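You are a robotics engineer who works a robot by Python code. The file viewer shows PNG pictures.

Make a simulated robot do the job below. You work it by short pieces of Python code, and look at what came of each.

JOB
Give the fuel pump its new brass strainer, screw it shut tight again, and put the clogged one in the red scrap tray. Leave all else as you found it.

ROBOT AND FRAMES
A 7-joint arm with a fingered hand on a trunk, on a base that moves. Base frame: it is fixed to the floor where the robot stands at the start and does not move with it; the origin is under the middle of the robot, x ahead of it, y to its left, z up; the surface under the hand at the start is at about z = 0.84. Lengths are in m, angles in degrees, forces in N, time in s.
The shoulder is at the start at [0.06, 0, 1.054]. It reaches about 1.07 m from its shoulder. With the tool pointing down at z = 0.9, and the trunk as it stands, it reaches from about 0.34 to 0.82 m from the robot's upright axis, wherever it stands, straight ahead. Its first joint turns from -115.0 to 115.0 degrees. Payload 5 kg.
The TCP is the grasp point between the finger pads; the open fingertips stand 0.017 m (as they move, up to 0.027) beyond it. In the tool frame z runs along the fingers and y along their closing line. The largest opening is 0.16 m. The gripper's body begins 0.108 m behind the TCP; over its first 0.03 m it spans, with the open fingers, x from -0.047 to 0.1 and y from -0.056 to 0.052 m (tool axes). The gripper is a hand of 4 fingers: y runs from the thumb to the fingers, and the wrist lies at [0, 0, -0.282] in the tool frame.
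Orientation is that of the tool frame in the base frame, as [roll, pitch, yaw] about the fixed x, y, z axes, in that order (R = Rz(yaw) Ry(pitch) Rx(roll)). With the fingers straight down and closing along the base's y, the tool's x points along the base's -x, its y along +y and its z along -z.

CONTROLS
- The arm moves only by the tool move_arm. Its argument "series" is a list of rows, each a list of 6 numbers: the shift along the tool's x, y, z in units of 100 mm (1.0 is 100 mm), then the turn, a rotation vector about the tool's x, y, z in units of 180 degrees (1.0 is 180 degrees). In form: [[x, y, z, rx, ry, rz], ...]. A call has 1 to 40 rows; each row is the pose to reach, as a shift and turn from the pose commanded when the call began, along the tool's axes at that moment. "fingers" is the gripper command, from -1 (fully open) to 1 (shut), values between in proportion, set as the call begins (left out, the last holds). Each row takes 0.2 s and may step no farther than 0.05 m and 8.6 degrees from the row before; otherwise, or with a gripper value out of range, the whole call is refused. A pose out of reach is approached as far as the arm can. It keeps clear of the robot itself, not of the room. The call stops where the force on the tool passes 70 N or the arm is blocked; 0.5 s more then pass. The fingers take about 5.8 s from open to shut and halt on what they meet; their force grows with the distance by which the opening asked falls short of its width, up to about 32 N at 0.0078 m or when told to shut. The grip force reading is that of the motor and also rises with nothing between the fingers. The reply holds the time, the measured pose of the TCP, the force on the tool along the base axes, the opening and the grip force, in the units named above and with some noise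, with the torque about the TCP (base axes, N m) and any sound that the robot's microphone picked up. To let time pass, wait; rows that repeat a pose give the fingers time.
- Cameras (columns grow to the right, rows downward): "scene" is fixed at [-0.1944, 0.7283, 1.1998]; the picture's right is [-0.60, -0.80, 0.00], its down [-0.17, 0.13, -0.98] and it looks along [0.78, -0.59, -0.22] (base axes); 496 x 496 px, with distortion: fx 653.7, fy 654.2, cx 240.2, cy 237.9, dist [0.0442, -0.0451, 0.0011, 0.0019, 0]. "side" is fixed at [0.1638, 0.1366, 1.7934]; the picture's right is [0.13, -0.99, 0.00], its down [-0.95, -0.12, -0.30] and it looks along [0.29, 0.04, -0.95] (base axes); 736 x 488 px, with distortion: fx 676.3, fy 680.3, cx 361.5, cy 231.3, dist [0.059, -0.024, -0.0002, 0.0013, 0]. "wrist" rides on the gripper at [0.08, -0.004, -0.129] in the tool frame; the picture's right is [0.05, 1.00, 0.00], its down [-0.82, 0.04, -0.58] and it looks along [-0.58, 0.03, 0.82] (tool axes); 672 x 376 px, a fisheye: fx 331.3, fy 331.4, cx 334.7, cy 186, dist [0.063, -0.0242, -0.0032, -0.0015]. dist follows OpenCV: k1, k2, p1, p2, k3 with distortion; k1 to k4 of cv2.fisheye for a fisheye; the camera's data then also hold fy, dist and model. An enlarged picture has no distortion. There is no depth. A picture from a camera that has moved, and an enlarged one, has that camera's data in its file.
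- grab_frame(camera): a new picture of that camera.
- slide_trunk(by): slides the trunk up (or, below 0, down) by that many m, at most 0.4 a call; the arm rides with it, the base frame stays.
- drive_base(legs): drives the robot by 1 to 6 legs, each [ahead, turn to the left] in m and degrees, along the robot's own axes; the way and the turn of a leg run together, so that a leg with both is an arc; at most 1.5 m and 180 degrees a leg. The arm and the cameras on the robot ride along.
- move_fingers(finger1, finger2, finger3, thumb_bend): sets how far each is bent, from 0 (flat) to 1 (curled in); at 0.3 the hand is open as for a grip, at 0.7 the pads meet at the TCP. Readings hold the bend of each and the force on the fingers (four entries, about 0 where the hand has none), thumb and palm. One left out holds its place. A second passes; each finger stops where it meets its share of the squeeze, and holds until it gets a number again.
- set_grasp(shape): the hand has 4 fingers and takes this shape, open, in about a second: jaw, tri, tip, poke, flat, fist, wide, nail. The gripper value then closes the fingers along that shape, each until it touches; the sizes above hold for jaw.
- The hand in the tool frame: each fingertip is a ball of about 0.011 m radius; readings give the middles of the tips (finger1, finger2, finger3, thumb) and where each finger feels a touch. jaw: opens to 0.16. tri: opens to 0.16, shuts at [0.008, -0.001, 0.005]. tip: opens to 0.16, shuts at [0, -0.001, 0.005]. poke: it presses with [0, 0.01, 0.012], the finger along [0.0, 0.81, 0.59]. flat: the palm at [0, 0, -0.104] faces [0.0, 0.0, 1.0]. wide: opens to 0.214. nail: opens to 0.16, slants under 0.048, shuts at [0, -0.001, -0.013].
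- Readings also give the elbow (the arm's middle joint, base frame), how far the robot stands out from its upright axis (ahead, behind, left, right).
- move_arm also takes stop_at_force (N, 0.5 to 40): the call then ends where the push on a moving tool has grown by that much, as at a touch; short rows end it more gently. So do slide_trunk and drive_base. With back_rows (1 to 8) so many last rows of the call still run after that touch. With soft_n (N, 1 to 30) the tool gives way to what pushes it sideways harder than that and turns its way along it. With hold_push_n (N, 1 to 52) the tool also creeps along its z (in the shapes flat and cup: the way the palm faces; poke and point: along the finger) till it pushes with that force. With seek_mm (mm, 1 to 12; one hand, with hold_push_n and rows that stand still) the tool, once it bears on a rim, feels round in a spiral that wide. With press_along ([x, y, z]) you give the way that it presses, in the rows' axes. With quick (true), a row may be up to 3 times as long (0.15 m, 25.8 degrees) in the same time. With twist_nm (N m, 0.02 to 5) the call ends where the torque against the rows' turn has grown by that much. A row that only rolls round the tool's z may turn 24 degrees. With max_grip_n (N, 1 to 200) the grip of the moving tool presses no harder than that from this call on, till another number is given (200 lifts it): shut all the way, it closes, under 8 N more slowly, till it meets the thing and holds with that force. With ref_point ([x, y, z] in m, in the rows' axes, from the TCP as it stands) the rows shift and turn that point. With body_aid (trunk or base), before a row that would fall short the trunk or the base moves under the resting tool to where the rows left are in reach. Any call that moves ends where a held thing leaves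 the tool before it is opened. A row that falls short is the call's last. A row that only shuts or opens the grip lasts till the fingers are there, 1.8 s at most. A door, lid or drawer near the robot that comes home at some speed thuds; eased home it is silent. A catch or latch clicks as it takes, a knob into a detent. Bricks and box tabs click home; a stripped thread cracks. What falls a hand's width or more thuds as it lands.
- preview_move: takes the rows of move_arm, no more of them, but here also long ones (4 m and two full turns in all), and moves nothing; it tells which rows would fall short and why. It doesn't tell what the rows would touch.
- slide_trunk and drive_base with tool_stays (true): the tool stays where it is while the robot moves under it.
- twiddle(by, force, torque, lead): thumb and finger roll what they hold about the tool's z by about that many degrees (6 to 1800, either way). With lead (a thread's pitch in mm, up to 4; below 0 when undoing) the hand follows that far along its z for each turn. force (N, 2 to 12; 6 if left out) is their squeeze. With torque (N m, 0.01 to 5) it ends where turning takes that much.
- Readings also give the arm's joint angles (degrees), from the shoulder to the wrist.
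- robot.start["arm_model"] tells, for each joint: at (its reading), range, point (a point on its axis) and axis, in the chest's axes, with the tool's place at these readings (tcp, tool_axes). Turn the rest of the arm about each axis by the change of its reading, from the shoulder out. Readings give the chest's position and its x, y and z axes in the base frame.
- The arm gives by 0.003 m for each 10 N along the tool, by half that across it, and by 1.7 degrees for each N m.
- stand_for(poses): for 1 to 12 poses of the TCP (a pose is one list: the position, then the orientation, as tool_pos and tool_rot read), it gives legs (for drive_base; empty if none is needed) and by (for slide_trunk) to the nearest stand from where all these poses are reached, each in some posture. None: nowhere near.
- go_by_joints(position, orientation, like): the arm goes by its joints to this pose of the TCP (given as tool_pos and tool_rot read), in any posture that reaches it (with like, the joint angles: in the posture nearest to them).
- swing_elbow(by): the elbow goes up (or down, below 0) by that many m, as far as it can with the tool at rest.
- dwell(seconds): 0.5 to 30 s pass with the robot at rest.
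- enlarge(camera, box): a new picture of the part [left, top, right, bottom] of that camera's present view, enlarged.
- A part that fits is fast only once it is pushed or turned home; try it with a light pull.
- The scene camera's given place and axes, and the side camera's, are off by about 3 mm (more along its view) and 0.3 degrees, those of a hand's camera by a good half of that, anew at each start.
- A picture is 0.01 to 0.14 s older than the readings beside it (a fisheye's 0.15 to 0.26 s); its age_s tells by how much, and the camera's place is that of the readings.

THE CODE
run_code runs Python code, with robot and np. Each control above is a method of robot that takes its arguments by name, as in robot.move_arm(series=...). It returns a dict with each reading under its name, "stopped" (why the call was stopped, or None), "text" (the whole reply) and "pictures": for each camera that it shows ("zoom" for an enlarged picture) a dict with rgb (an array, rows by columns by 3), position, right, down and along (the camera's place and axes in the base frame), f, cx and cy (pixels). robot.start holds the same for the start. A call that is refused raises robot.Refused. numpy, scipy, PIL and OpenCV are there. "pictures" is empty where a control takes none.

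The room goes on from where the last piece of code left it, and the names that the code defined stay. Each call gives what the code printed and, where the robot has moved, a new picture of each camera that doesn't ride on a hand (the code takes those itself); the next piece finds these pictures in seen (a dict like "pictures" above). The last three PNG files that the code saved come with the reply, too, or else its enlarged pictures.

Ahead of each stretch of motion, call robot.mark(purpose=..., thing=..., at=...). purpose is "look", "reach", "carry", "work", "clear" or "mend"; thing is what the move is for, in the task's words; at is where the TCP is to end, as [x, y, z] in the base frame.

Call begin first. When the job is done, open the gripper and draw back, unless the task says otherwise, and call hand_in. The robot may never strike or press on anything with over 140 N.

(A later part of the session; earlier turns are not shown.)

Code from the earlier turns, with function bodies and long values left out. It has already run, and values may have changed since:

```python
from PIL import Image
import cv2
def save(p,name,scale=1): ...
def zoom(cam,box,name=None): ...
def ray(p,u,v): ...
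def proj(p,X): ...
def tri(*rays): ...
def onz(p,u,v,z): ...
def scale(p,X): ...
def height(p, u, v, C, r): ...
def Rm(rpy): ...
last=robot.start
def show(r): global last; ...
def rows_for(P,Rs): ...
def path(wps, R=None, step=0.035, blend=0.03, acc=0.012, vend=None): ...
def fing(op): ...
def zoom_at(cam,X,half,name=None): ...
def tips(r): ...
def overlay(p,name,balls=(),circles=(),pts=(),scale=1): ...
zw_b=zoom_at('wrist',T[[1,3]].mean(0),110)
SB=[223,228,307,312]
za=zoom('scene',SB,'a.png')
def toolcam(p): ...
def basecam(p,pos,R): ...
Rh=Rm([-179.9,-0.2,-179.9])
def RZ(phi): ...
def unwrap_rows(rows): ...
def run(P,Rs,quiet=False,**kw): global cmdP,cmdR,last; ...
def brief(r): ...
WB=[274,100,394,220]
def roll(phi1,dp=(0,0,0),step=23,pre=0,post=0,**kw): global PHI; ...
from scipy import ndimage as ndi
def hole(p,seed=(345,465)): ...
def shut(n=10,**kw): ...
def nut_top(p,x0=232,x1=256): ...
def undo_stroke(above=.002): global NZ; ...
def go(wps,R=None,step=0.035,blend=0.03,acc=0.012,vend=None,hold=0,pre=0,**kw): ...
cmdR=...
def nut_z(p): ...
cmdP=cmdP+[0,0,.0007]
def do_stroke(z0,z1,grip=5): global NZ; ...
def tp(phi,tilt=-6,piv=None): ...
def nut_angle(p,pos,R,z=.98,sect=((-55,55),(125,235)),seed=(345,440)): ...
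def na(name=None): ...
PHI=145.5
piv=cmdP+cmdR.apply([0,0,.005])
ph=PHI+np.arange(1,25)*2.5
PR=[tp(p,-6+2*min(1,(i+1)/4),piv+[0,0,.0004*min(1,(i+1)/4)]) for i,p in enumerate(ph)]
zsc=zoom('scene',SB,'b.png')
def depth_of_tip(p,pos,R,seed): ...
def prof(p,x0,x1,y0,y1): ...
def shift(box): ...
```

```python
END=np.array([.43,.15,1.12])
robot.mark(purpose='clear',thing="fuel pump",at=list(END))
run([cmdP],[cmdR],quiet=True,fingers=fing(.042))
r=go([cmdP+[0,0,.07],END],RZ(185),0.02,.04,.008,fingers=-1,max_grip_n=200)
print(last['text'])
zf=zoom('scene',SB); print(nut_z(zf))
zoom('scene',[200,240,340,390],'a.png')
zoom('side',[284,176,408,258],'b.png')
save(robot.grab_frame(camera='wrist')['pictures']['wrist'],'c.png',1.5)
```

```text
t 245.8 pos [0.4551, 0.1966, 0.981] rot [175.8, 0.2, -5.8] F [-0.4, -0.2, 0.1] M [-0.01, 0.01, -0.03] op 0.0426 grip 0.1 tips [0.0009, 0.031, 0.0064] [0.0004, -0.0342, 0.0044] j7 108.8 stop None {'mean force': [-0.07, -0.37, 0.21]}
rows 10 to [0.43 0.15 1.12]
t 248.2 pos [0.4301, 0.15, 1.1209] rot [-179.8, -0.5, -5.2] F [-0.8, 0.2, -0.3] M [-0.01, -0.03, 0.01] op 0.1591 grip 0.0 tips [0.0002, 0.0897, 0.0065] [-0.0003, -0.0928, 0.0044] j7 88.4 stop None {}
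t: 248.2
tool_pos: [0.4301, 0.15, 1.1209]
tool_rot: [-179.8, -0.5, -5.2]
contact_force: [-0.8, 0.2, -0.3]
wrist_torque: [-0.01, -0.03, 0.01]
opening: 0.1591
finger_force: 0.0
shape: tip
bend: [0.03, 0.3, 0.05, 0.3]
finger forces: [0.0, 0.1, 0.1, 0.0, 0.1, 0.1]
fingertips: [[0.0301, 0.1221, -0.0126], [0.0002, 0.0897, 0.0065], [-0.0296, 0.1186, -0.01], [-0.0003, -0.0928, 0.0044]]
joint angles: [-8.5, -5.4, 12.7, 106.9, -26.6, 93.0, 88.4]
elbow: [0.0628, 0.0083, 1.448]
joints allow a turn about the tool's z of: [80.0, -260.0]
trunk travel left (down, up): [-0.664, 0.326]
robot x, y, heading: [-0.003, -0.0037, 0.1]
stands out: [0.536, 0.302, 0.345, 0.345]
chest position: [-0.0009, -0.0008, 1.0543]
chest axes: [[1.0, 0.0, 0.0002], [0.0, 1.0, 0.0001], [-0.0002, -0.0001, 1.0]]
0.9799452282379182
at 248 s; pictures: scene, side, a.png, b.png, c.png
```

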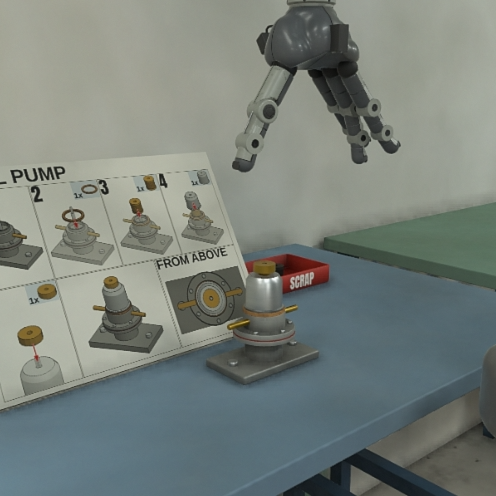

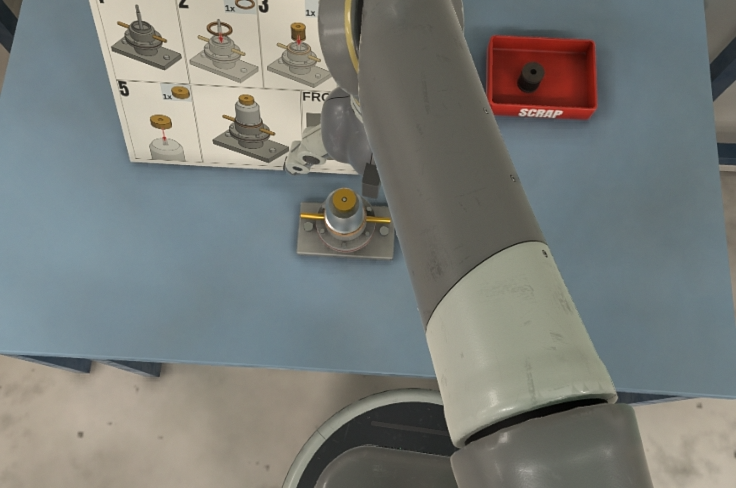

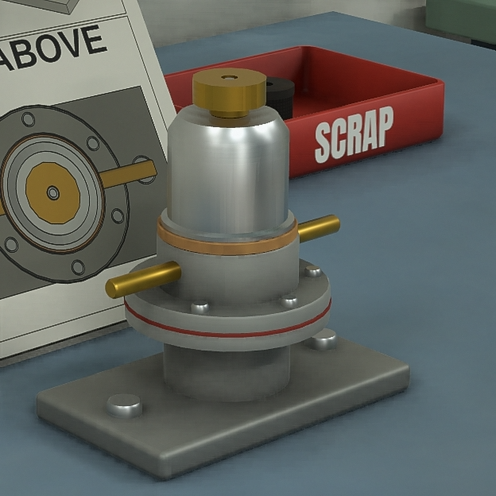

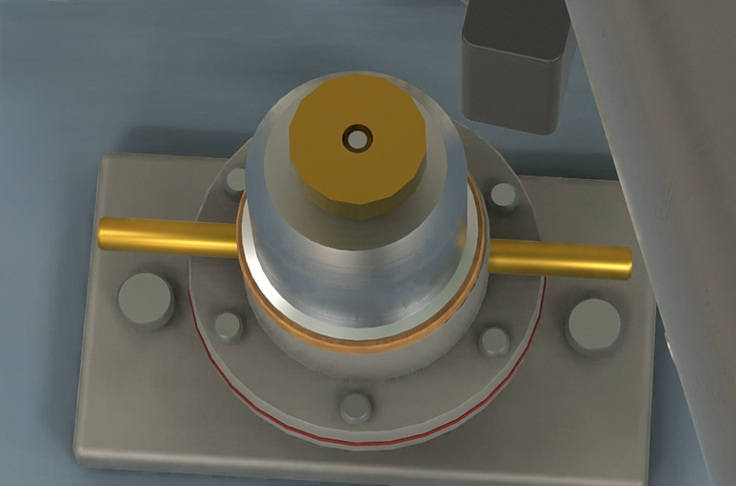

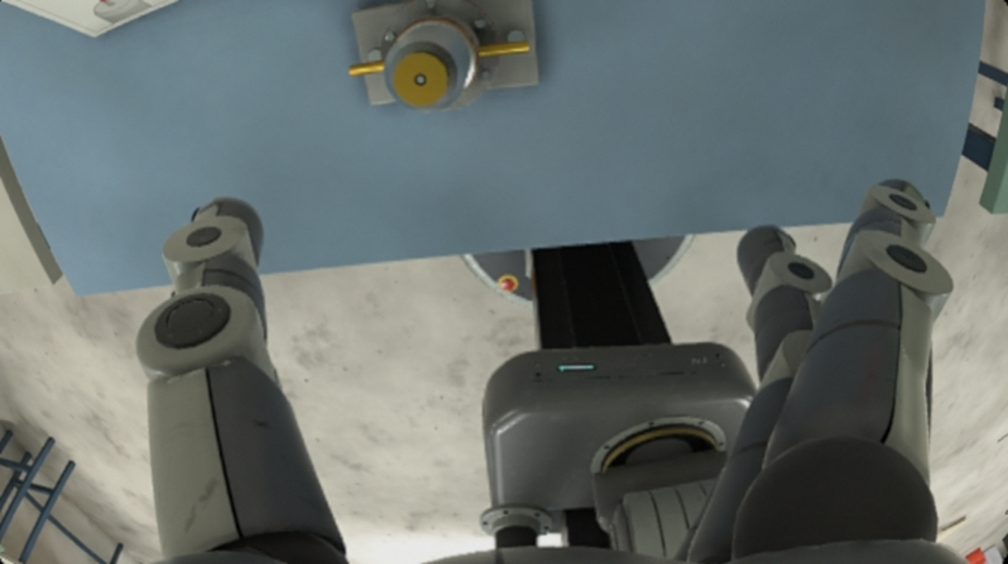

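Request:
hand_in()

```text
Handed in.
```

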